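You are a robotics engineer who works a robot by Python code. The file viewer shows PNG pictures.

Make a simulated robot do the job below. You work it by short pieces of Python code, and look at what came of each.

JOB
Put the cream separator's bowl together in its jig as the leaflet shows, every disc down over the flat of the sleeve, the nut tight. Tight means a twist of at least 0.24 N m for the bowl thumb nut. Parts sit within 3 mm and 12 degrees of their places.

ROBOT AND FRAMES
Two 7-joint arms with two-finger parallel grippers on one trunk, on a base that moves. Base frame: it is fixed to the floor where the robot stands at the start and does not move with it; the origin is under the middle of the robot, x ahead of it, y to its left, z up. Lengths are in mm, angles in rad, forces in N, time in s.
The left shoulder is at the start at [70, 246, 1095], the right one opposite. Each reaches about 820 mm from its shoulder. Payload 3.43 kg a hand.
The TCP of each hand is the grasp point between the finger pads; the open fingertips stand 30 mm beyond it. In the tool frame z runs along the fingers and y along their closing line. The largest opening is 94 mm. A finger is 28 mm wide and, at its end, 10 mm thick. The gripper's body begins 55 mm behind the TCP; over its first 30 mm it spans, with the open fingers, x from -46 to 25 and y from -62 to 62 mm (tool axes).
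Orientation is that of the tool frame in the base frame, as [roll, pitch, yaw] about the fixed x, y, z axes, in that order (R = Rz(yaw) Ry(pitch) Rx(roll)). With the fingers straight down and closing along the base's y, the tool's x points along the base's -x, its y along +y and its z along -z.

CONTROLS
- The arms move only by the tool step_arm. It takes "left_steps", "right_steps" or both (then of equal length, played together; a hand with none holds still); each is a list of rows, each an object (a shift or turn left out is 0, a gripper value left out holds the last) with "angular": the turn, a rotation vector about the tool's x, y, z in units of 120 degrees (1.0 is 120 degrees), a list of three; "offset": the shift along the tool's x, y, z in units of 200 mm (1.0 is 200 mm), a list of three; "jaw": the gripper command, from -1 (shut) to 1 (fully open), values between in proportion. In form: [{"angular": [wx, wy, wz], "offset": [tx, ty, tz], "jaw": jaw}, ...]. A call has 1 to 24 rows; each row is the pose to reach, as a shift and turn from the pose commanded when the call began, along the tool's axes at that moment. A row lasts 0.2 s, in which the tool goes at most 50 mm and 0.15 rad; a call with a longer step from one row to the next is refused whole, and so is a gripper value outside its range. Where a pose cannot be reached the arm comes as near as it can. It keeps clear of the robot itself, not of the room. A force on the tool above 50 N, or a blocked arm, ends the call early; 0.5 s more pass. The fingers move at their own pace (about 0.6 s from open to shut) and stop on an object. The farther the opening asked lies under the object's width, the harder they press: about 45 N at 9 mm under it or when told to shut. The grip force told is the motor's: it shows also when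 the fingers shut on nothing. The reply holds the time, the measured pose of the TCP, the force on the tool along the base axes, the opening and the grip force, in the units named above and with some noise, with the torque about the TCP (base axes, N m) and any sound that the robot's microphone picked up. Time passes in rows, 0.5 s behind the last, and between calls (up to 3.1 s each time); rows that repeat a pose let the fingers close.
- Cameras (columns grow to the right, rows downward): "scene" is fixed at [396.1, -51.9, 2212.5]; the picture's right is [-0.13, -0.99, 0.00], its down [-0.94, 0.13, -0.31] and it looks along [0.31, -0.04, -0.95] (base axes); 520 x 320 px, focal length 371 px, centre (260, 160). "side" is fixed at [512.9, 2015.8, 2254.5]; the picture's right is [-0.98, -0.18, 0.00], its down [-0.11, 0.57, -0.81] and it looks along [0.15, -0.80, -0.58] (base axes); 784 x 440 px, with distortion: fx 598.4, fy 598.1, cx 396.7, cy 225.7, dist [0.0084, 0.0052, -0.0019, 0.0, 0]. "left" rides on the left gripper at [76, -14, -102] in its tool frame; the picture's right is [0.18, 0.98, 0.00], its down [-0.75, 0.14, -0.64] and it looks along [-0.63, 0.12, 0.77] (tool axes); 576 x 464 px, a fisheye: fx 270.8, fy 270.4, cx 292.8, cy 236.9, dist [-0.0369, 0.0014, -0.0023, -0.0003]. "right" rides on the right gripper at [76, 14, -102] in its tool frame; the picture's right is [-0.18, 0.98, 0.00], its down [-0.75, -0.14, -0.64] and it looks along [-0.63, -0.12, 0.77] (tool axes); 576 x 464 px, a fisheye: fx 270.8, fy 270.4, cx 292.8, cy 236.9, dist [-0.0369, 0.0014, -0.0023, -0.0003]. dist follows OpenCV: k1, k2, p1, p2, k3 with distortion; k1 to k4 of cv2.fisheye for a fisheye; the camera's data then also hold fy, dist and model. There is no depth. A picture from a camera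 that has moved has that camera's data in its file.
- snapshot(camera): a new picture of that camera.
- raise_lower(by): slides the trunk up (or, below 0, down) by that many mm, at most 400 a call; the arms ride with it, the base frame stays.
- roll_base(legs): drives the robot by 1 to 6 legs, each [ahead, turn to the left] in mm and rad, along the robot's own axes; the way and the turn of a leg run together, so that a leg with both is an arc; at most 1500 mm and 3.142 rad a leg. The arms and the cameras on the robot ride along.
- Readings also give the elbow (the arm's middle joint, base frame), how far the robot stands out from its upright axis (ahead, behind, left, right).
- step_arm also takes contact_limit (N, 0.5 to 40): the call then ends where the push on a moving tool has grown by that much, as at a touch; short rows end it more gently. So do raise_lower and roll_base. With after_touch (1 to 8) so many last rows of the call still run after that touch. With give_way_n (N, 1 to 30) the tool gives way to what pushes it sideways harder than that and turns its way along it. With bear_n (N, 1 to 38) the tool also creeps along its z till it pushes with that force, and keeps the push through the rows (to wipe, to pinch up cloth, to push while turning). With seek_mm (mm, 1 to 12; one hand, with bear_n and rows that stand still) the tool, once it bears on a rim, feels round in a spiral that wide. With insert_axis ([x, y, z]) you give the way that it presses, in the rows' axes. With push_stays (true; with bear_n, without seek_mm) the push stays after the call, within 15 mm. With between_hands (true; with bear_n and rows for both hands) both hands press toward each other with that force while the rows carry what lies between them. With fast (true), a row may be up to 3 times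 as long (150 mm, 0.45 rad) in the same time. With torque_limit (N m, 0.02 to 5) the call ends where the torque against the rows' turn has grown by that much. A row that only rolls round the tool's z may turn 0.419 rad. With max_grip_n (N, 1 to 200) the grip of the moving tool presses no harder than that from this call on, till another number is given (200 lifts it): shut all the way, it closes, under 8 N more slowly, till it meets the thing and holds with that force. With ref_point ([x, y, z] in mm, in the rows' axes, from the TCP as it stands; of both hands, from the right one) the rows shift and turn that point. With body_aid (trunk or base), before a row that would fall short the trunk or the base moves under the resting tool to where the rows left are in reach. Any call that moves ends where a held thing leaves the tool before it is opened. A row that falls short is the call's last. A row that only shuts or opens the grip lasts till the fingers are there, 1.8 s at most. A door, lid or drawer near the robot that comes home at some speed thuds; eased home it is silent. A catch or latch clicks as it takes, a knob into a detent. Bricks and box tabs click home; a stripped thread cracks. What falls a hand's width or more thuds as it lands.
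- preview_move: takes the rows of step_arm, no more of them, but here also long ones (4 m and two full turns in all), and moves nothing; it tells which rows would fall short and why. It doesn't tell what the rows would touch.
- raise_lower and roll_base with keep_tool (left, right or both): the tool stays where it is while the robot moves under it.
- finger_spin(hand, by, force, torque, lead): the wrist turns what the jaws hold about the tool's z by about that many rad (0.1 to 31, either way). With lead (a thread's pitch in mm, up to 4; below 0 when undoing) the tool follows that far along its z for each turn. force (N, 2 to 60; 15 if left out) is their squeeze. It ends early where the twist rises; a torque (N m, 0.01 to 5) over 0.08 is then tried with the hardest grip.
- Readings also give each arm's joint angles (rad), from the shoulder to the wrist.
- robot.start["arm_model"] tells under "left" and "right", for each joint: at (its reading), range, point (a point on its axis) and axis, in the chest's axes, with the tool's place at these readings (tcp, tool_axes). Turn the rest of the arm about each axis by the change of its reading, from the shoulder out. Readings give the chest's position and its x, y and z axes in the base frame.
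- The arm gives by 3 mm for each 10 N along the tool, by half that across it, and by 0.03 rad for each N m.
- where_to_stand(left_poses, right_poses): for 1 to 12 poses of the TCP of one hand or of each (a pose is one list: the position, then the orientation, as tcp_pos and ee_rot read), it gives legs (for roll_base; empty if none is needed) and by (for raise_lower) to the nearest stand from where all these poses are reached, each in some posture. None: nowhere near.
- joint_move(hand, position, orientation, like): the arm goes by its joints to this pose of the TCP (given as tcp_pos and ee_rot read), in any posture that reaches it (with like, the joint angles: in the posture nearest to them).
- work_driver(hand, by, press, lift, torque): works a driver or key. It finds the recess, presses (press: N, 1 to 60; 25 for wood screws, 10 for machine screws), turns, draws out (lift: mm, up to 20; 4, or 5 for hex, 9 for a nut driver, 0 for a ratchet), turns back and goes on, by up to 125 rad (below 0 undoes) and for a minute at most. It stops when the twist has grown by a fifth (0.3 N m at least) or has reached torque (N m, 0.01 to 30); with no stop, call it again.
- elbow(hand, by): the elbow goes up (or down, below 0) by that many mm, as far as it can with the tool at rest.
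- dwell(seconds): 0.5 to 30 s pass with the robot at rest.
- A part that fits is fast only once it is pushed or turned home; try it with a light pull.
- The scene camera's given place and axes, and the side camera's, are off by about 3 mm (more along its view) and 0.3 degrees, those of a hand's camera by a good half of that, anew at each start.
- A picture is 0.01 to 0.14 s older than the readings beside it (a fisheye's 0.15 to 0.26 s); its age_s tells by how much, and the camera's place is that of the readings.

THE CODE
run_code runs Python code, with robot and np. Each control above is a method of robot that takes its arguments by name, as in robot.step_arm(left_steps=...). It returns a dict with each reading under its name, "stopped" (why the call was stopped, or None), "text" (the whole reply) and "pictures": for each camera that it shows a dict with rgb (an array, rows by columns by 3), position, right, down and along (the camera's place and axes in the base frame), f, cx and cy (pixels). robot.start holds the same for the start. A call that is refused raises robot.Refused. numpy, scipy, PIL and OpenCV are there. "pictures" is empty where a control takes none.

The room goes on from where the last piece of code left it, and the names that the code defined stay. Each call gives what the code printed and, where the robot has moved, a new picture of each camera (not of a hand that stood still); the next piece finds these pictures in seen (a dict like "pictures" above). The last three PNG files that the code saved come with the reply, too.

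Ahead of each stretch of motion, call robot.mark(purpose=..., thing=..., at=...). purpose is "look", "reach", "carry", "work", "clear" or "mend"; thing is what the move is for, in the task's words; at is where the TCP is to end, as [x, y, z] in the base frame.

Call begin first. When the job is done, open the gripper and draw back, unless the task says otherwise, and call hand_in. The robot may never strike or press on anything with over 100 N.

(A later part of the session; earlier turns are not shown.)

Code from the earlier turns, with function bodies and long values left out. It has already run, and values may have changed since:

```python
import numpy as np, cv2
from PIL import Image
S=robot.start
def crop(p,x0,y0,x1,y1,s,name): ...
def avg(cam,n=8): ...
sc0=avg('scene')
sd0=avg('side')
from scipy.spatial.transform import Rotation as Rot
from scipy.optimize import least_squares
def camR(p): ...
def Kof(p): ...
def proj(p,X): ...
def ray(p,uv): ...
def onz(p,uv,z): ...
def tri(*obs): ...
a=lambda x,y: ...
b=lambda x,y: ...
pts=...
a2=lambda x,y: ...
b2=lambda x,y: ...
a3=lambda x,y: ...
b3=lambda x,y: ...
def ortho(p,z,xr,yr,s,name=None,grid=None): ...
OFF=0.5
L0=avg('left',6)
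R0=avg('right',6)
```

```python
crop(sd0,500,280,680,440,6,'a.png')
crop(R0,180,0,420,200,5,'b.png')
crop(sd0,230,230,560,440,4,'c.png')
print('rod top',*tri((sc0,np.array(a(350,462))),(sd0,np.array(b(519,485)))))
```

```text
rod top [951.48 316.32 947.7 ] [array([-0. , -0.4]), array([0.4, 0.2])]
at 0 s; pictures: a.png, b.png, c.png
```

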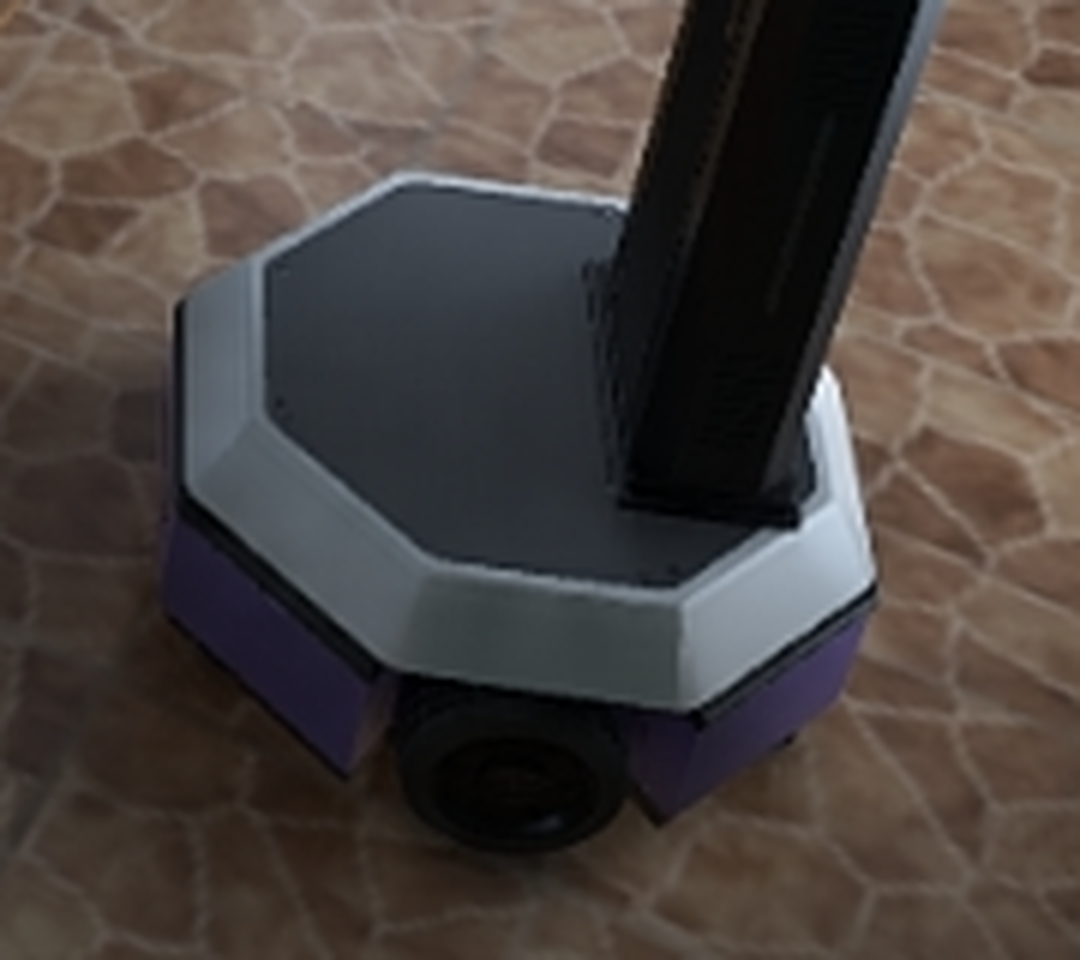

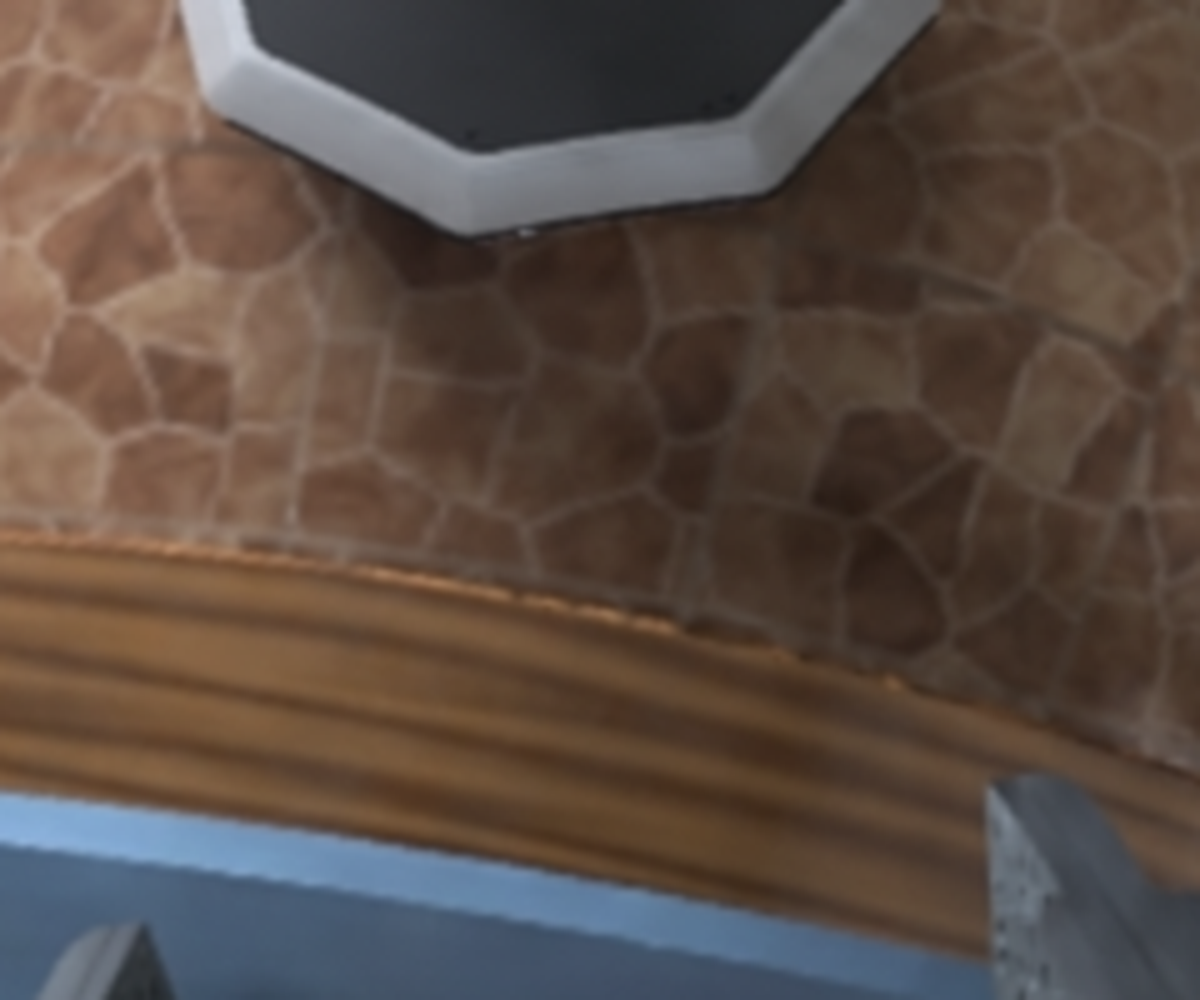

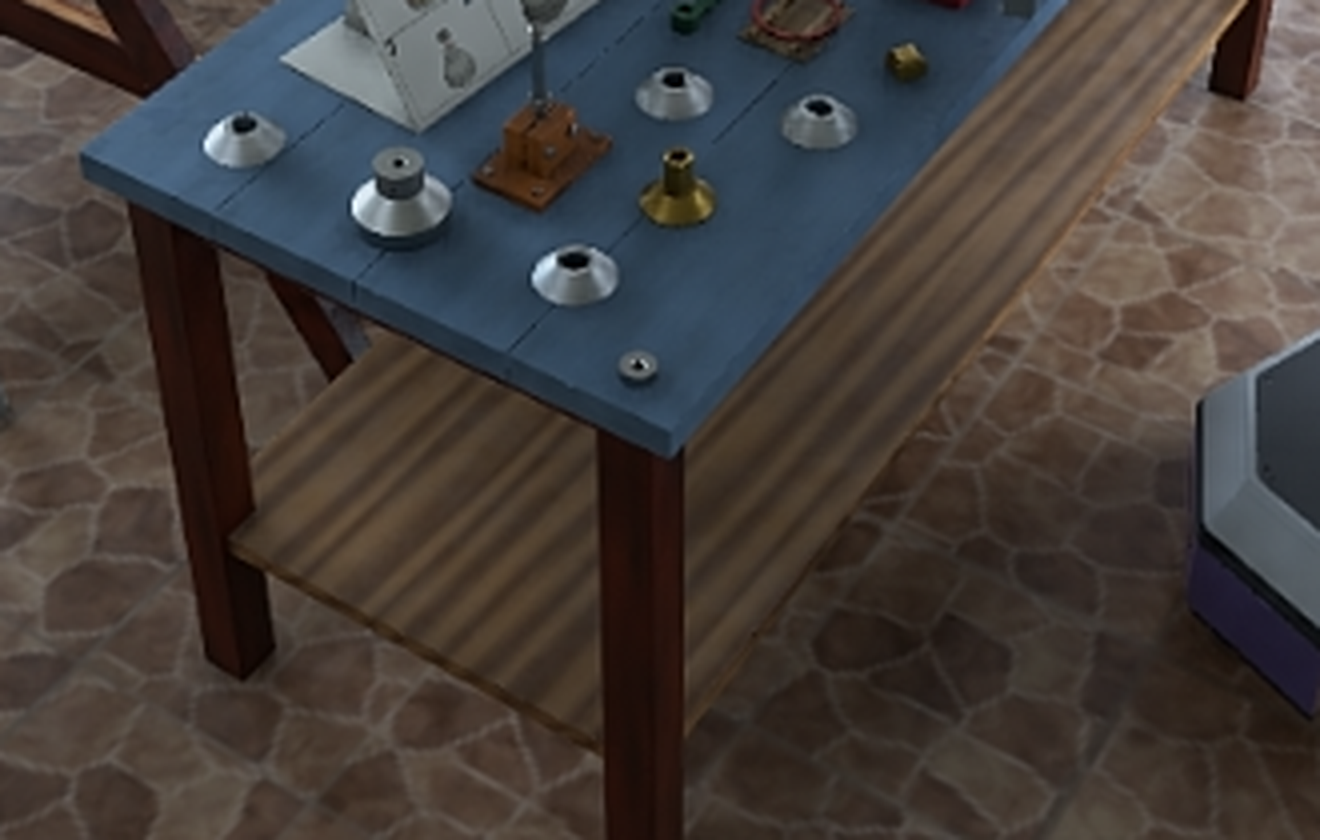

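```python
TA=np.deg2rad(-22.2); U=np.array([np.cos(TA),np.sin(TA),0]); V=np.array([-np.sin(TA),np.cos(TA),0])
uv=lambda X:np.array([np.dot(X,U),np.dot(X,V),X[2]])
xy=lambda u,v,z=0:U*u+V*v+np.array([0,0,z])
for z in (200,250,300,350,400):
    print(z,uv(onz(R0,(180+600/5,612/5),z)),uv(onz(sd0,(230+900/4,230+460/4),z)))
print('edge',uv(onz(R0,(180+600/5,940/5),787)),uv(onz(sd0,(230+670/4,230+430/4),787)),uv(onz(sd0,(230+82/4,230+152/4),787)))
print('leg',uv(onz(sd0,(230+243/4,230+680/4),0)),uv(onz(sd0,(230+1245/4,230+100/4),0)))
print('base',tri((R0,np.array((180+770/5,197/5))),(sd0,np.array((500+180/6,280+495/6)))),tri((R0,np.array((180+470/5,238/5))),(sd0,np.array((500+178/6,280+302/6)))))
print('chair',uv(onz(sd0,(228,335),0)),uv(onz(sd0,(140,394),0)))
AM=S['arm_model']
def fk(hand,q,full=False):
    m=AM[hand]; R=np.eye(3); t=np.zeros(3); pts=[];axs=[]
    for i in range(7):
        p=np.array(m['point'][i]); ax=np.array(m['axis'][i]); ax=ax/np.linalg.norm(ax)
        pts.append(R@p+t); axs.append(R@ax)
        Ri=Rot.from_rotvec(ax*(q[i]-m['at'][i])).as_matrix()
        t=R@(p-Ri@p)+t; R=R@Ri
    P=R@np.array(m['tcp'])+t; RR=R@np.array(m['tool_axes']).T
    return (P,RR,np.array(pts),np.array(axs)) if full else (P,RR)
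def Rdown(yaw):  # fingers down; the camera sits on the side opposite to direction yaw
    return Rot.from_euler('xyz',[np.pi,0,yaw+np.pi]).as_matrix()
def ik(hand,P,R,q0,w=0.02,it=60,mid=0.0):
    rg=np.array(AM[hand]['range']); q=np.array(q0,float)
    for k in range(it):
        p,r,pts,axs=fk(hand,q,True)
        e=np.r_[(P-p)/300,Rot.from_matrix(R@r.T).as_rotvec()]
        J=np.vstack([np.cross(axs,p-pts).T/300,axs.T])
        if np.linalg.norm(e)<1e-4 and (mid==0 or k>25): break
        Ji=J.T@np.linalg.inv(J@J.T+w*w*np.eye(6)); dq=Ji@e
        if mid and k<=25: dq+=(np.eye(7)-Ji@J)@(-mid*((q-rg.mean(1))/(np.ptp(rg,axis=1)/2))**5)
        n=np.abs(dq).max(); q=np.clip(q+dq*min(1,0.3/n),rg[:,0]+.02,rg[:,1]-.02)
    p,r=fk(hand,q); return q,np.linalg.norm(P-p),np.linalg.norm(Rot.from_matrix(R@r.T).as_rotvec())
for h in ('left','right'):
    print(h,fk(h,np.zeros(7),True))
print(Rdown(0))
```

```text
200 [519.71 146.3  200.  ] [527.71 299.54 200.  ]
250 [506.38 142.15 250.  ] [507.89 342.39 250.  ]
300 [493.06 138.   300.  ] [488.07 385.23 300.  ]
350 [479.73 133.86 350.  ] [468.25 428.08 350.  ]
400 [466.4  129.71 400.  ] [448.43 470.93 400.  ]
edge [461.09 119.08 787.  ] [472.42 876.81 787.  ] [1141.82  876.57  787.  ]
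leg [1080.33  837.43    0.  ] [ 516.22 -801.14    0.  ]
base (array([255.  , 104.04, 181.16]), [array([0.1, 1.1]), array([0.9, 0.2])]) (array([255.94, -96.57, 183.5 ]), [array([0.2, 1.7]), array([1.3, 0.2])])
chair [1622.93  700.33    0.  ] [1690.17 1189.22    0.  ]
left (array([  70.04,  246.31, -813.88]), array([[-1.,  0.,  0.],
       [ 0.,  1.,  0.],
       [-0.,  0., -1.]]), array([[  69.8 ,  177.  ,    0.1 ],
       [  69.8 ,  246.2 ,    0.11],
       [  69.72,  246.23,  -86.73],
       [  40.17,  246.32, -289.42],
       [  69.9 ,  246.22, -396.46],
       [  69.99,  246.33, -623.88],
       [  69.98,  246.31, -678.88]]), array([[ 0.  , -1.  , -0.  ],
       [ 1.  ,  0.  ,  0.  ],
       [-0.  , -0.  ,  1.  ],
       [ 0.  ,  1.  ,  0.  ],
       [-0.  , -0.  ,  1.  ],
       [-0.  , -0.87,  0.5 ],
       [-0.  , -0.  ,  1.  ]]))
right (array([  69.73, -246.42, -814.04]), array([[-1.,  0.,  0.],
       [ 0.,  1., -0.],
       [-0., -0., -1.]]), array([[  69.8 , -177.1 ,    0.1 ],
       [  69.81, -246.3 ,    0.09],
       [  69.75, -246.35,  -86.85],
       [  40.08, -246.29, -289.53],
       [  69.77, -246.38, -396.56],
       [  69.79, -246.44, -624.04],
       [  69.8 , -246.37, -679.04]]), array([[ 0.  , -1.  , -0.  ],
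       [-1.  ,  0.  , -0.  ],
       [ 0.  , -0.  , -1.  ],
       [ 0.  ,  1.  , -0.  ],
       [ 0.  , -0.  , -1.  ],
       [ 0.  , -0.87, -0.5 ],
       [ 0.  , -0.  , -1.  ]]))
[[-1.  0.  0.]
 [ 0.  1.  0.]
 [ 0.  0. -1.]]
at 0 s; pictures: none, as the robot has not moved
```

```python
rs=[robot.snapshot(camera='right') for i in range(8)]
print(rs[0]['text']); print(rs[0].keys())
print(np.array([r['pictures']['right']['position'] for r in rs]))
ims=[ortho(sc0,800,(674,814),(-21,119),4,grid=20),ortho(sc0,830,(720,860),(-250,-110),4,grid=20),ortho(sc0,788,(631,771),(134,274),4,grid=20)]
ims2=[ortho(sd0,800,(674,814),(-21,119),4,grid=20),ortho(sd0,830,(720,860),(-250,-110),4,grid=20),ortho(sd0,788,(631,771),(134,274),4,grid=20)]
Image.fromarray(np.vstack([np.hstack(ims),np.hstack(ims2)])).save('a.png')
```

```text
taken
dict_keys(['stopped', 'text', 'taken', 'pictures'])
[[ 277.1  -38.6 1132.6]
 [ 277.1  -38.6 1132.6]
 [ 277.1  -38.6 1132.6]
 [ 277.1  -38.6 1132.6]
 [ 277.1  -38.6 1132.6]
 [ 277.1  -38.6 1132.6]
 [ 277.1  -38.6 1132.6]
 [ 277.1  -38.6 1132.6]]
at 0 s; pictures: a.png
```

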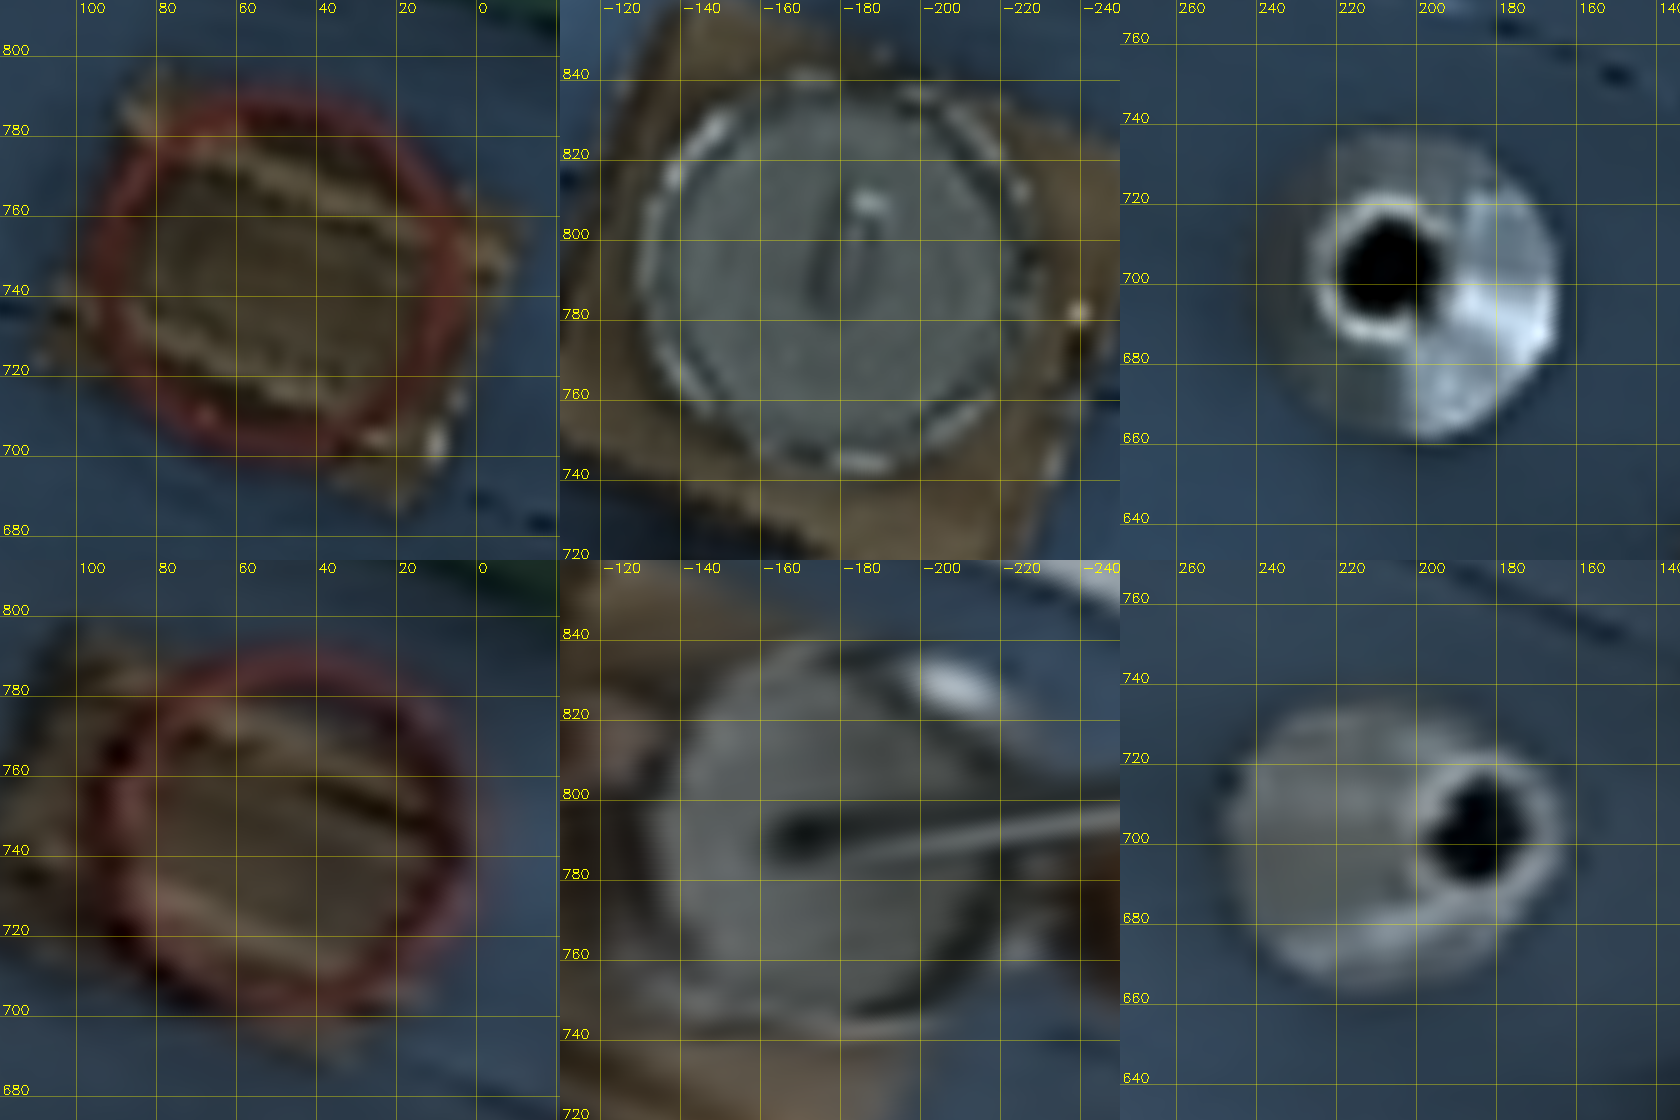

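```python
ZT=786
PT={'jig':(790,-179,865),'jigup':(790,-179,965),'ring':(744,49,825),'sleeve':(814,345,850),'A':(1241,333,817),'B':(888,461,817),'C':(848,188,817),'D':(701,204,817),'E':(488,-390,817),'top':(402,-752,835),'hood':(1060,418,865),'nut':(808,573,817)}
def Rz(a): return Rot.from_euler('z',a).as_matrix()
def check(u,v,hd,names,zc=1095,q0=None):
    B=xy(u,v,zc); h=np.deg2rad(hd)+TA; print('stand',B,h)
    for n in names:
        P=Rz(h).T@(np.array(PT[n],float)-B); az=np.arctan2(P[1]+246,P[0]-70)
        q,e,er=ik('right',P,Rdown(az),q0 if q0 is not None else S['right_joint angles'],mid=0.05)
        print(n,P,'R %.0f az %.0f'%(np.hypot(P[0]-70,P[1]+246),np.rad2deg(az)),q,'err %.1f %.3f'%(e,er),'elbow',fk('right',q,True)[2][3])
check(81,380,55,['jig','jigup','ring','sleeve','B','C','D','E'])
check(185,660,90,['A','hood'])
check(190,80,22,['jig','jigup','E','top'])
check(185,480,60,['jig','jigup','hood','nut'])
```

```text
stand [ 218.58  321.23 1095.  ] 0.5724679946541401
jig [ 209.34 -730.02 -230.  ] R 504 az -74 [ 1.45  2.07  1.51  1.46  1.13  1.69 -2.98] err 0.0 0.001 elbow [ -42.86 -514.51   11.46]
jigup [ 209.34 -730.02 -130.  ] R 504 az -74 [ 0.94  2.16  1.94  1.45  1.39  1.74 -2.98] err 0.0 0.072 elbow [ -35.43 -502.28   90.4 ]
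ring [ 294.19 -513.45 -270.  ] R 349 az -50 [ 1.39  2.02  1.45  2.12  1.04  1.54 -2.61] err 0.0 0.000 elbow [ -27.9  -520.17   14.46]
sleeve [ 513.37 -302.56 -245.  ] R 447 az -7 [ 1.61  1.06  1.38  1.73  1.05  1.69 -2.85] err 0.0 0.000 elbow [ 236.83 -484.75    0.1 ]
B [ 638.41 -245.14 -278.  ] R 568 az 0 [ 1.67  0.48  1.06  1.01  1.48  1.47 -2.98] err 0.0 0.138 elbow [ 338.52 -357.62   12.68]
C [ 456.9  -452.95 -278.  ] R 439 az -28 [ 1.49  1.43  1.42  1.75  1.04  1.6  -2.8 ] err 0.0 0.000 elbow [ 139.27 -528.84  -10.17]
D [ 342.01 -359.87 -278.  ] R 295 az -23 [ 1.37  1.67  1.47  2.31  0.9   1.59 -2.55] err 0.0 0.000 elbow [  70.   -537.41   -3.15]
E [-158.81 -743.78 -278.  ] R 548 az -115 [ 1.38  2.55  1.16  1.16  1.55  1.39 -2.98] err 3.3 0.044 elbow [-152.81 -431.36   31.01]
stand [ 420.66  541.17 1095.  ] 1.1833332328521555
A [ 117.22 -838.18 -278.  ] R 594 az -85 [ 1.4   1.86  1.24  0.78  1.53  1.51 -2.98] err 0.1 0.264 elbow [  12.18 -531.67    0.19]
hood [ 127.53 -638.49 -230.  ] R 397 az -82 [ 1.41  2.48  1.48  1.96  1.14  1.61 -2.73] err 0.0 0.000 elbow [-138.78 -446.97   31.45]
stand [ 206.14    2.28 1095.  ] -0.003490658503988664
jig [ 584.49 -179.24 -230.  ] R 519 az 7 [ 1.72  0.58  1.24  1.38  1.26  1.61 -2.98] err 0.0 0.015 elbow [ 325.81 -382.01   28.37]
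jigup [ 584.49 -179.24 -130.  ] R 519 az 7 [ 2.02  0.54  1.07  1.36  1.48  1.7  -2.98] err 0.0 0.107 elbow [ 312.57 -372.    100.2 ]
E [ 283.22 -391.29 -278.  ] R 258 az -34 [ 1.29  1.94  1.48  2.44  0.92  1.5  -2.45] err 0.0 0.000 elbow [  -4.52 -527.15   19.06]
top [ 198.49 -753.59 -260.  ] R 524 az -76 [ 1.44  2.02  1.42  1.33  1.22  1.58 -2.98] err 0.0 0.012 elbow [ -29.48 -519.86    8.13]
stand [ 352.65  374.52 1095.  ] 0.6597344572538565
jig [   6.32 -705.42 -230.  ] R 464 az -98 [ 1.35  2.55  1.43  1.67  1.29  1.54 -2.84] err 18.1 0.039 elbow [-148.89 -433.13   45.07]
jigup [   6.32 -705.42 -130.  ] R 464 az -98 [ 1.35  2.55  1.69  1.66  1.15  1.91 -2.98] err 39.3 0.063 elbow [-147.28 -433.2    52.08]
hood [ 585.57 -399.18 -230.  ] R 538 az -17 [ 1.8   0.92  1.09  1.26  1.33  1.59 -2.98] err 0.0 0.065 elbow [ 263.51 -461.35   31.57]
nut [ 481.45 -122.26 -278.  ] R 430 az 17 [ 1.56  0.67  1.34  1.79  1.03  1.6  -2.78] err 0.0 0.000 elbow [ 314.9  -403.1    -9.93]
at 0 s; pictures: none, as the robot has not moved
```

```python
def simlegs(p,legs):
    x,y,h=p; out=[]
    for d,t in legs:
        c=d*(np.sinc(t/2/np.pi)); x+=c*np.cos(h+t/2); y+=c*np.sin(h+t/2); h+=t; out.append((x,y,h))
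    return np.array(out)
def plan3(p0,p1,r1,r2,sgn=1):
    def legs(z):
        t1,d=z; t2=p1[2]-p0[2]-t1
        return [[sgn*r1*abs(t1),t1],[d,0.],[sgn*r2*abs(t2),t2]]
    a0=np.arctan2(sgn*(p1[1]-p0[1]),sgn*(p1[0]-p0[0]))-p0[2]
    s=least_squares(lambda z:simlegs(p0,legs(z))[-1,:2]-np.array(p1[:2]),[a0,sgn*300])
    return [[float(a),float(b)] for a,b in legs(s.x)]
B1=xy(112,414); S1=(B1[0],B1[1],np.deg2rad(45)+TA)
legs=plan3((1.6,-0.2,0.001),S1,60,90); print(legs,simlegs((1.6,-0.2,0.001),legs))
robot.mark(purpose='reach',thing='rubber ring',at=[744,49,825])
r=robot.roll_base(legs=legs); print(r['text'])
```

```text
[[61.82727812130658, 1.0304546353551096], [320.79862884290657, 0.0], [57.016760931036224, -0.6335195659004025]] [[ 53.02  28.99   1.03]
 [217.78 304.25   1.03]
 [260.12 340.99   0.4 ]]
time_s: 6.8
left_tcp_pos: [632.1, 772.3, 1054.3]
left_ee_rot: [3.141, 0.0, -2.763]
left_force: [-0.3, -0.7, 0.1]
left_ft_torque: [0.04, 0.0, -0.01]
left_width: 94.3
left_grasp_force: 0.0
left_joint angles: [2.758, 0.353, 0.234, 1.648, -0.03, -1.429, 0.674]
left_elbow: [312.3, 722.0, 1337.7]
right_tcp_pos: [602.4, 415.1, 1030.2]
right_ee_rot: [3.141, -0.002, -2.764]
right_force: [-0.2, -0.4, 0.2]
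right_ft_torque: [-0.02, 0.01, 0.01]
right_width: 94.0
right_grasp_force: 0.0
right_joint angles: [1.763, 0.578, 1.777, 2.094, 1.103, 2.185, -2.347]
right_elbow: [695.2, 98.4, 1149.0]
trunk travel left (down, up): [-675.0, 165.0]
robot x, y, heading: [252.8, 333.6, 0.381]
stands out: [573.0, 272.0, 407.0, 446.0]
chest position: [253.1, 333.8, 1095.4]
chest axes: [[0.9295, 0.3688, -0.0003], [-0.3688, 0.9295, 0.0002], [0.0004, -0.0001, 1.0]]
at 7 s; pictures: scene, right, left, side
```

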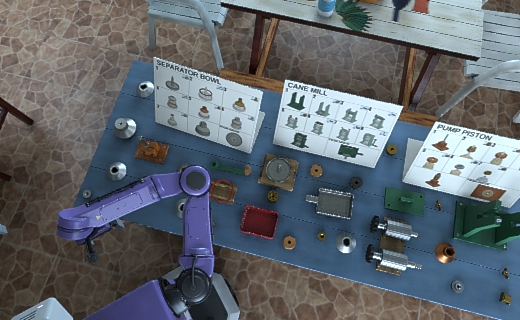

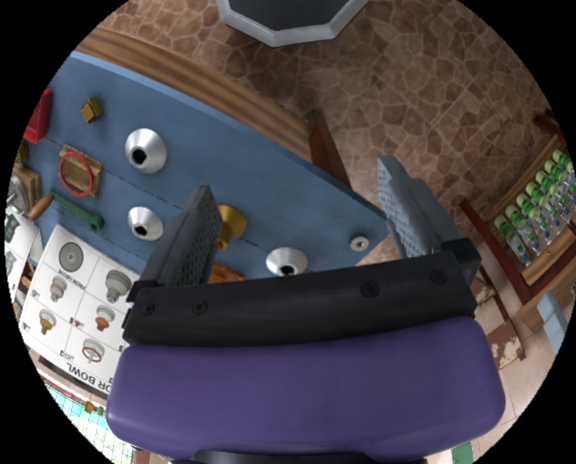

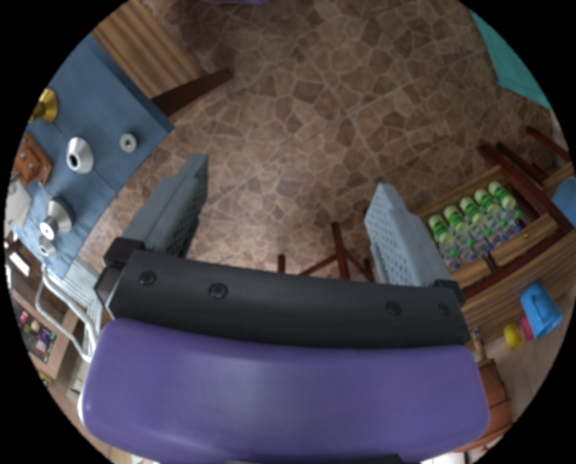

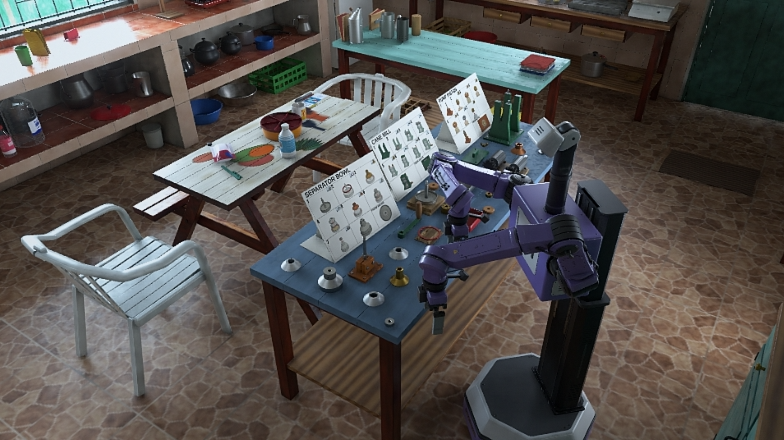

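```python
ST=r
R1=avg('right',12)
def plane_view(p,O,ex,ey,w,h,s,name=None):
    xs=np.arange(0,w,1/s); ys=np.arange(0,h,1/s); X,Y=np.meshgrid(xs,ys)
    P=O+X.reshape(-1,1)*ex+Y.reshape(-1,1)*ey
    q=proj(p,P).reshape(X.shape+(2,)).astype(np.float32)
    im=cv2.remap(p['rgb'],q[...,0]-OFF,q[...,1]-OFF,cv2.INTER_CUBIC)
    if name: Image.fromarray(im).save(name)
    return im
LO=np.array([1209.65,224.93,1050.65]); bl=np.array([1078.05,294.47,790]); br=np.array([888.94,-80.46,790])
lex=(br-bl)/np.linalg.norm(br-bl); ley=(bl-LO)-lex*np.dot(bl-LO,lex); ley/=np.linalg.norm(ley)
plane_view(R1,LO-20*lex-20*ley,lex,ley,460,340,3,'a.png')
ortho(R1,806,(650,950),(-20,620),2.5,'b.png',50)
```

```text
at 7 s; pictures: a.png, b.png
```

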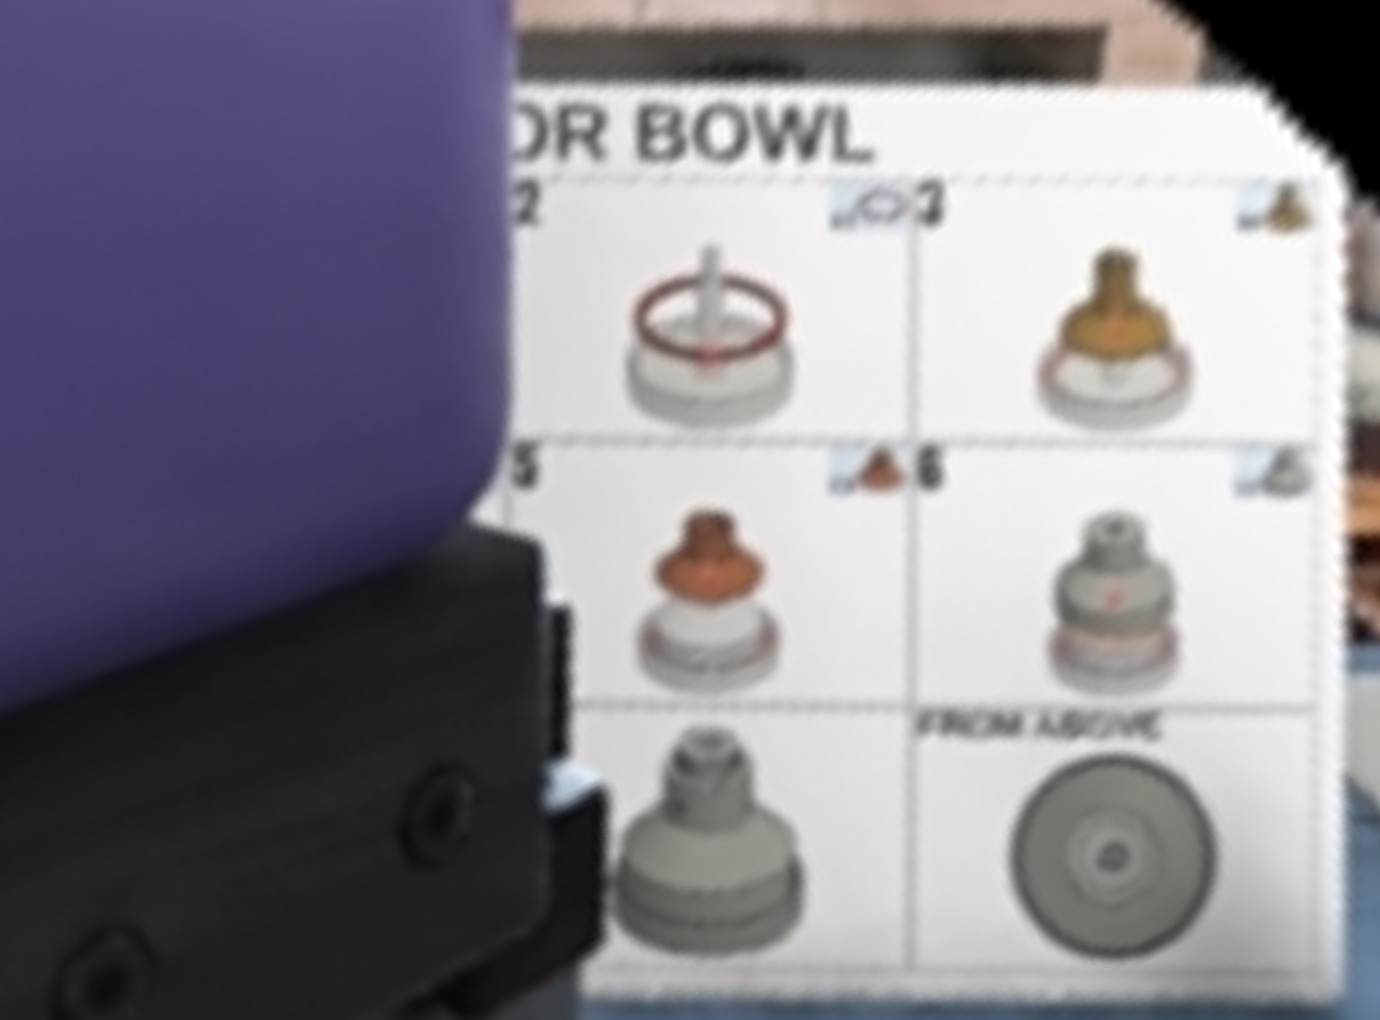

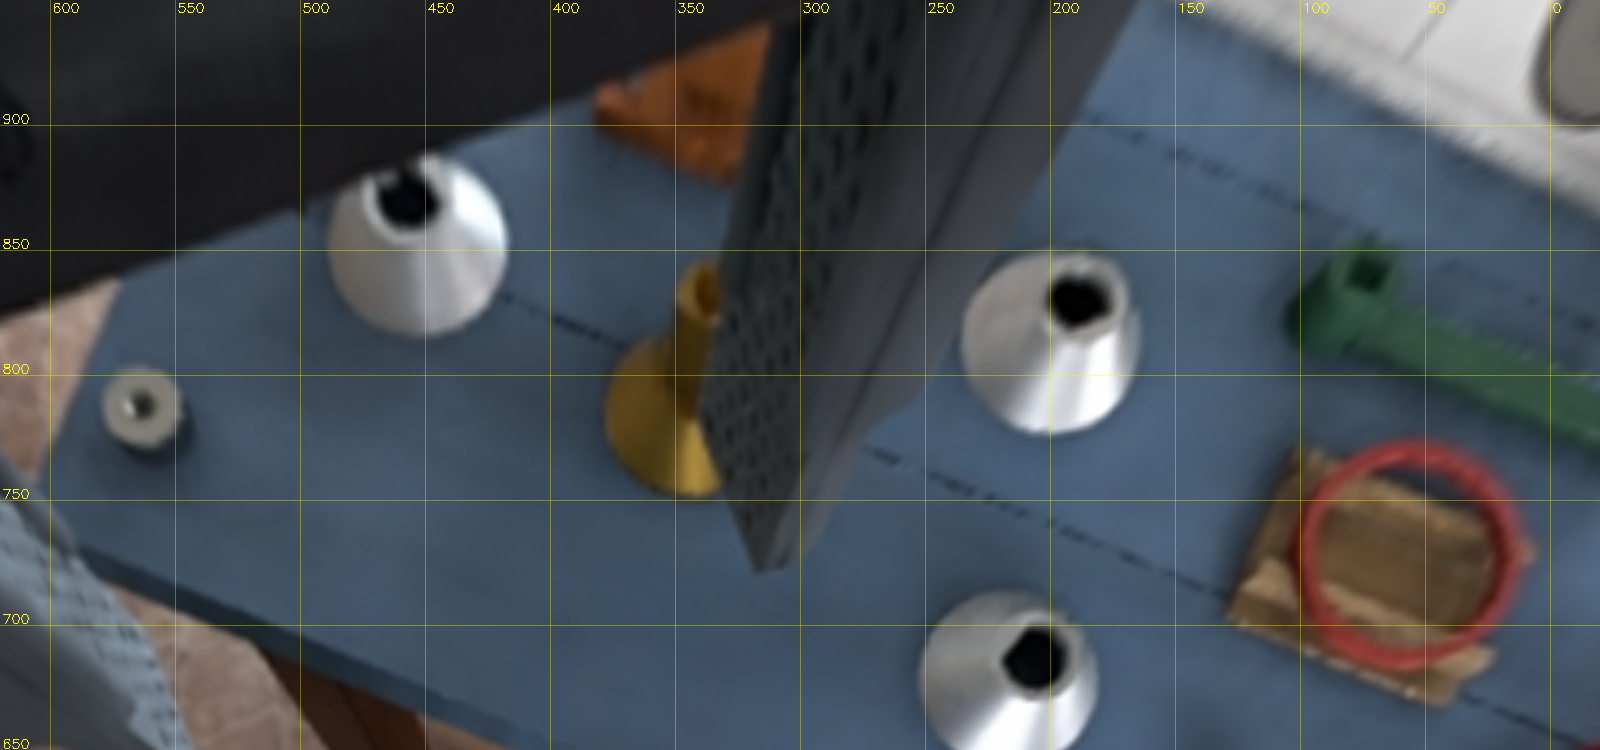

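```python
oL=(L0,np.array((150+482/6,130+466/6)))
oR=(R1,proj(R1,[686.5,206,806])[0]); oS=(sc0,np.array(a(566,812))); oD=(sd0,np.array(b(873,583)))
print('L0 on z',onz(L0,oL[1],806),onz(L0,oL[1],796))
print('L0+R1',*tri(oL,oR)); print('L0+R1+scene',*tri(oL,oR,oS)); print('L0+scene',*tri(oL,oS)); print('R1+scene',*tri(oR,oS))
oE=(R0,np.array((742/6,160+410/6))); print('E',onz(R0,oE[1],806),*tri(oE,(sc0,np.array(a3(433,860)))))
L1=avg('left',10)
ortho(L1,806,(750,1300),(280,640),2,'a.png',50)
sc1=avg('scene',4); sd1=avg('side',4)
for p,n in ((sc1,'b.png'),(sd1,'c.png')):
    im=cv2.resize(p['rgb'],None,fx=5,fy=5,interpolation=cv2.INTER_CUBIC)
    for h in ('left','right'):
        P=np.array(ST[h+'_tcp_pos']); R=Rot.from_euler('xyz',ST[h+'_ee_rot']).as_matrix()
        for q in ([14,47,30],[-14,47,30],[14,57,30],[-14,57,30],[14,-47,30],[-14,-47,30],[76,14 if h=='right' else -14,-102]):
            u=proj(p,P+R@np.array(q))[0]*5; cv2.circle(im,(int(u[0]),int(u[1])),3,(255,255,0),-1)
    Image.fromarray(im[700:1500,200:1300] if n=='b.png' else im[900:1800,1900:2800]).save(n)
```

```text
L0 on z [686.8  199.54 806.  ] [693.87 197.99 796.  ]
L0+R1 [693.42 198.34 794.6 ] [array([ 0.4, -0.7]), array([-0.4,  0.7])]
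L0+R1+scene [696.15 200.79 796.16] [array([1.6, 1.4]), array([0.6, 2.9]), array([1.3, 1.5])]
L0+scene [700.09 201.54 792.75] [array([2.3, 2.3]), array([1.2, 0.7])]
R1+scene [696.25 202.75 798.79] [array([0.9, 3.7]), array([0.7, 1.4])]
E [ 470.84 -383.46  806.  ] [ 484.8  -396.88  789.98] [array([2.3, 1.5]), array([1.1, 1.1])]
at 7 s; pictures: a.png, b.png, c.png
```

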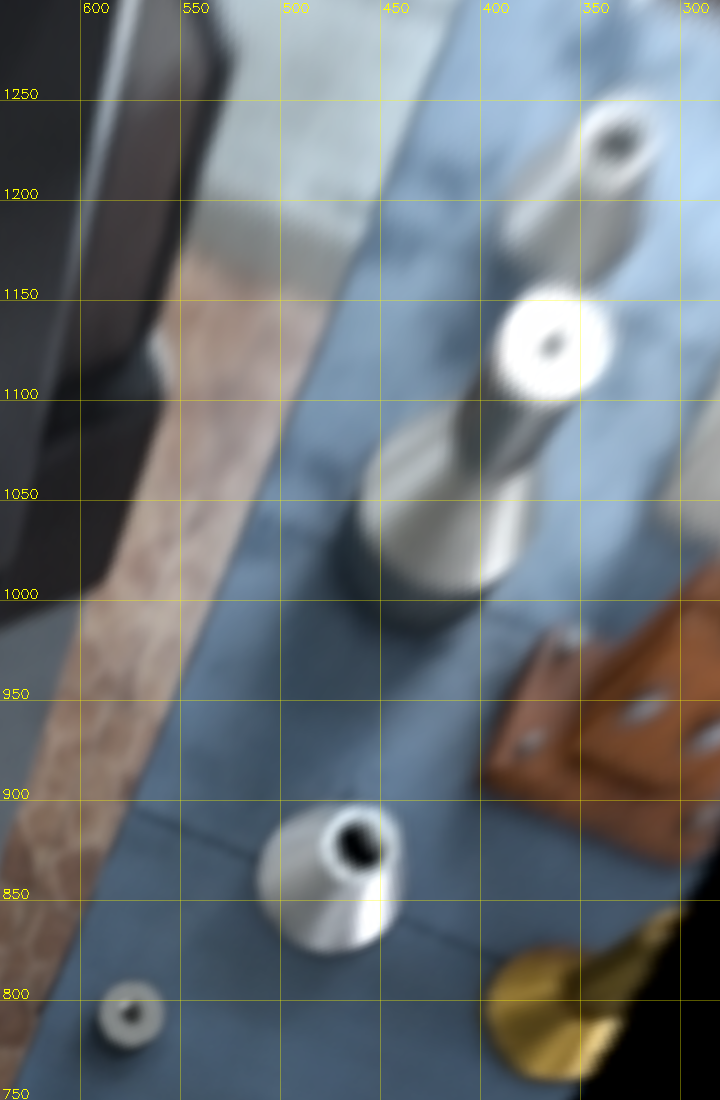

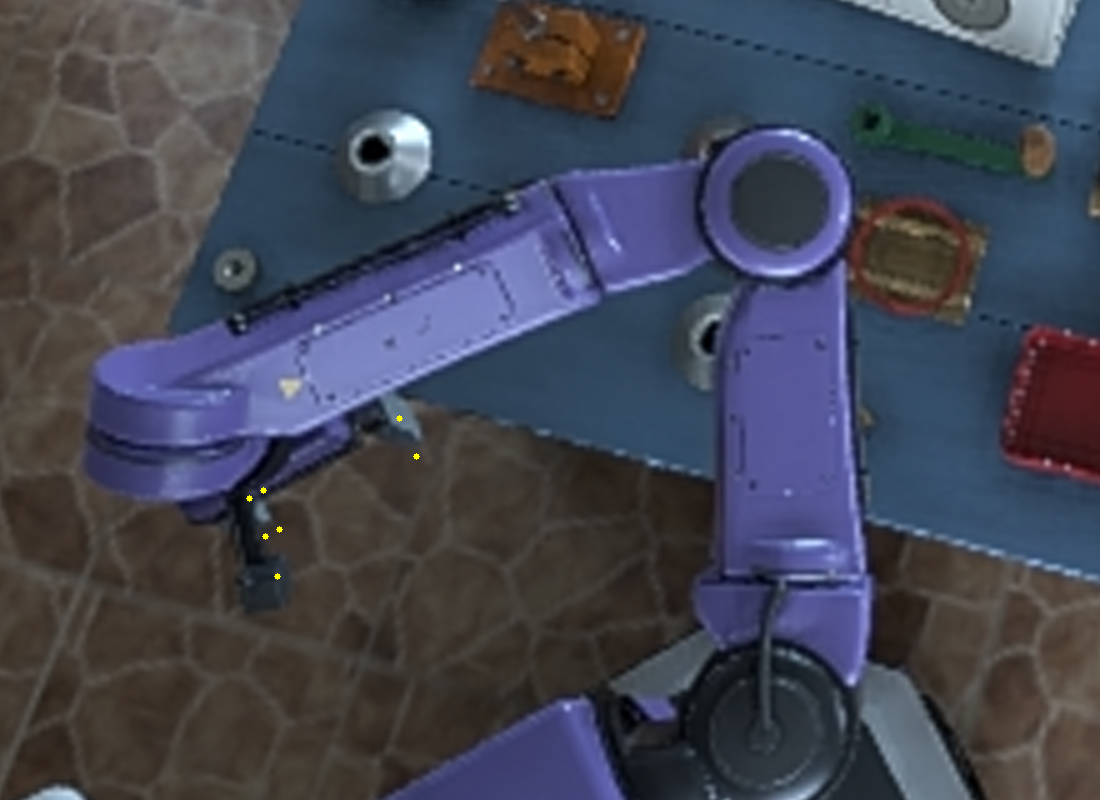

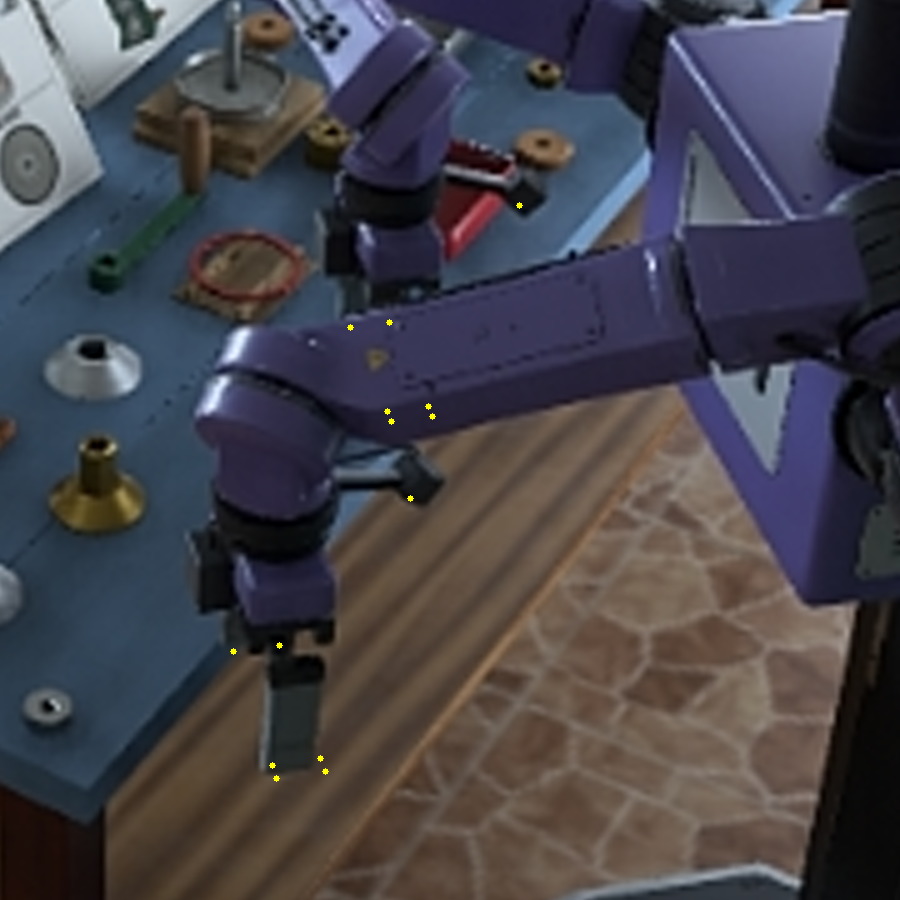

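```python
from scipy.interpolate import CubicSpline, PchipInterpolator
DF=np.array([-8,-5,-11.])
H='right'
def pose(r=None):
    r=r or ST
    return np.array(r[H+'_tcp_pos'],float),Rot.from_euler('xyz',r[H+'_ee_rot']).as_matrix()
def yawof(R): return np.arctan2(-R[1,0],-R[0,0])
def jawv(w): return float(np.clip(w/47.0-1,-1,1))
def mkrows(way,dyaw=0.,R1=None,jaw=None,vmax=40,wmax=0.125,nmin=3,yr=(0,1),jr=(0,1),start=None,hold=0,ease=0.6):
    """way: waypoints (base frame) after the present TCP; dyaw: turn about the vertical; R1: final orientation (tilt is blended in)"""
    P0,R0=start or pose()
    W=np.vstack([P0]+[np.array(w,float) for w in way]); d=np.r_[0,np.cumsum(np.maximum(np.linalg.norm(np.diff(W,axis=0),axis=1),1e-3)**0.7)]; d/=d[-1]
    f=PchipInterpolator(d,W); s=np.linspace(0,1,400); C=f(s); L=np.r_[0,np.cumsum(np.linalg.norm(np.diff(C,axis=0),axis=1))]
    fr=L/L[-1] if L[-1]>1e-6 else s
    sm=lambda t:(lambda x:x)(np.clip(t,0,1))
    g=sm((fr-yr[0])/(yr[1]-yr[0]))
    if R1 is None: R1=Rdown(yawof(R0)+dyaw)
    res=Rot.from_matrix(R1@(Rz(dyaw)@R0).T).as_rotvec()
    cost=np.r_[0,np.cumsum(np.maximum(np.diff(L)/vmax,np.diff(g)*np.hypot(abs(dyaw),np.linalg.norm(res))/wmax))]+s*1e-6
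    n=int(np.clip(np.ceil(cost[-1]*(1+ease*0.33))+1,nmin,24-hold))
    e=min(ease,max(0,(n/cost[-1]*1.17-1)/0.5)) if cost[-1]>0 else ease
    t=np.arange(1,n+1)/n; t=(1-e)*t+e*(3*t*t-2*t**3)
    rows=[]; w0=ST[H+'_width']
    for ti in t:
        k=np.interp(ti*cost[-1],cost,s); P=f(k); gi=np.interp(k,s,g); fi=np.interp(k,s,fr)
        R=Rot.from_rotvec(res*gi).as_matrix()@Rz(dyaw*gi)@R0
        rv=Rot.from_matrix(R0.T@R).as_rotvec()
        ex=R0.T@np.array([0,0,dyaw*gi])
        if np.linalg.norm(rv)>1e-6 and np.linalg.norm(rv-ex)>np.pi: rv=rv*(1-2*np.pi/np.linalg.norm(rv))
        row={'offset':[float(x) for x in R0.T@(P-P0)/200],'angular':[float(x) for x in rv/np.deg2rad(120)]}
        if jaw is not None: row['jaw']=jawv(w0+(jaw-w0)*np.clip((fi-jr[0])/(jr[1]-jr[0]),0,1))
        rows.append(row)
    return rows+[rows[-1]]*hold
def show(r):
    print('t',r['time_s'],'stopped',r['stopped'],'| pos',r[H+'_tcp_pos'],'rot',r[H+'_ee_rot'],'yaw %.1f'%np.rad2deg(yawof(pose(r)[1])),'F',r[H+'_force'],'T',r[H+'_ft_torque'],'w',r[H+'_width'],'g',r[H+'_grasp_force'],'\n   q',r[H+'_joint angles'],'elbow',r[H+'_elbow'],'chest',r['chest position'])
    for l in r['text'].split('\n'):
        if not l.startswith(('left_','right_','time_s','trunk','robot x','stands','chest')): print('   >>',l)
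def run(rows,**kw):
    global ST
    r=robot.step_arm(**{H+'_steps':rows},**kw); ST=r; show(r); return r
def prev(rows):
    r=robot.preview_move(**{H+'_steps':rows}); print(len(rows),'rows:',r['text']); return r
RING=np.array([744.3,48.8,800])+DF
y0=yawof(pose()[1]); dy=np.deg2rad(-112.2)-y0
rows=mkrows([[700,170,965],RING+[0,0,85]],dy)
prev(rows)
```

```text
24 rows: every row is in reach
at 7 s; pictures: scene, side
```

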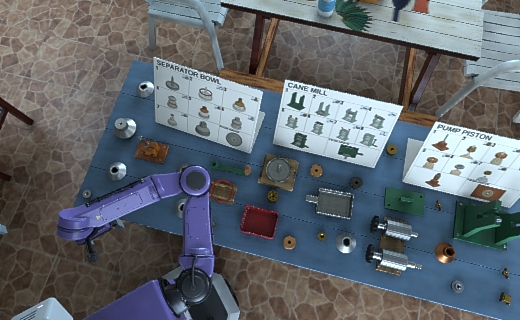

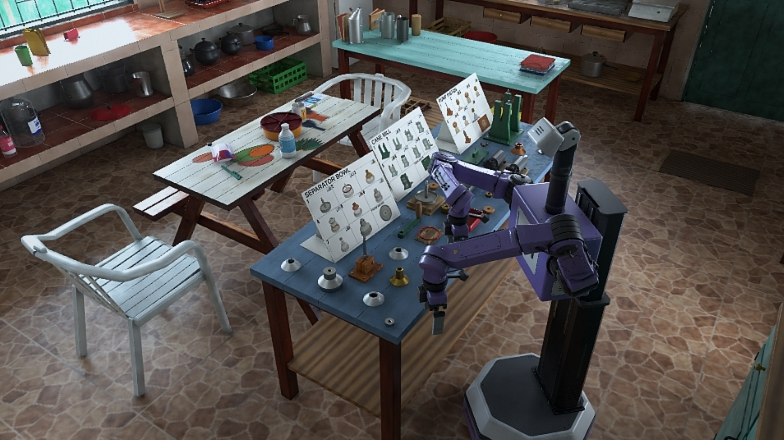

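```python
robot.mark(purpose='reach',thing='rubber ring',at=[float(x) for x in RING+[0,0,27]])
r=run(rows)
R2=avg('right',10)
ortho(R2,789,(676,796),(-16,104),8,'a.png',10)
plane_view(R2,LO+DF-20*lex-20*ley,lex,ley,460,340,3,'b.png')
```

```text
t 12.3 stopped None | pos [735.9, 42.5, 873.5] rot [-3.141, -0.003, 1.186] yaw -112.0 F [-1.2, 0.2, 1.0] T [0.02, 0.02, 0.03] w 94.0 g 0.0 
   q [1.484, 1.855, 1.545, 2.197, 0.979, 1.766, -1.011] elbow [467.6, -153.9, 1098.0] chest [253.5, 335.8, 1095.8]
   >> right joints allow a turn about the tool's z of: [4.014, -1.92]
at 12 s; pictures: scene, right, side, a.png, b.png
```

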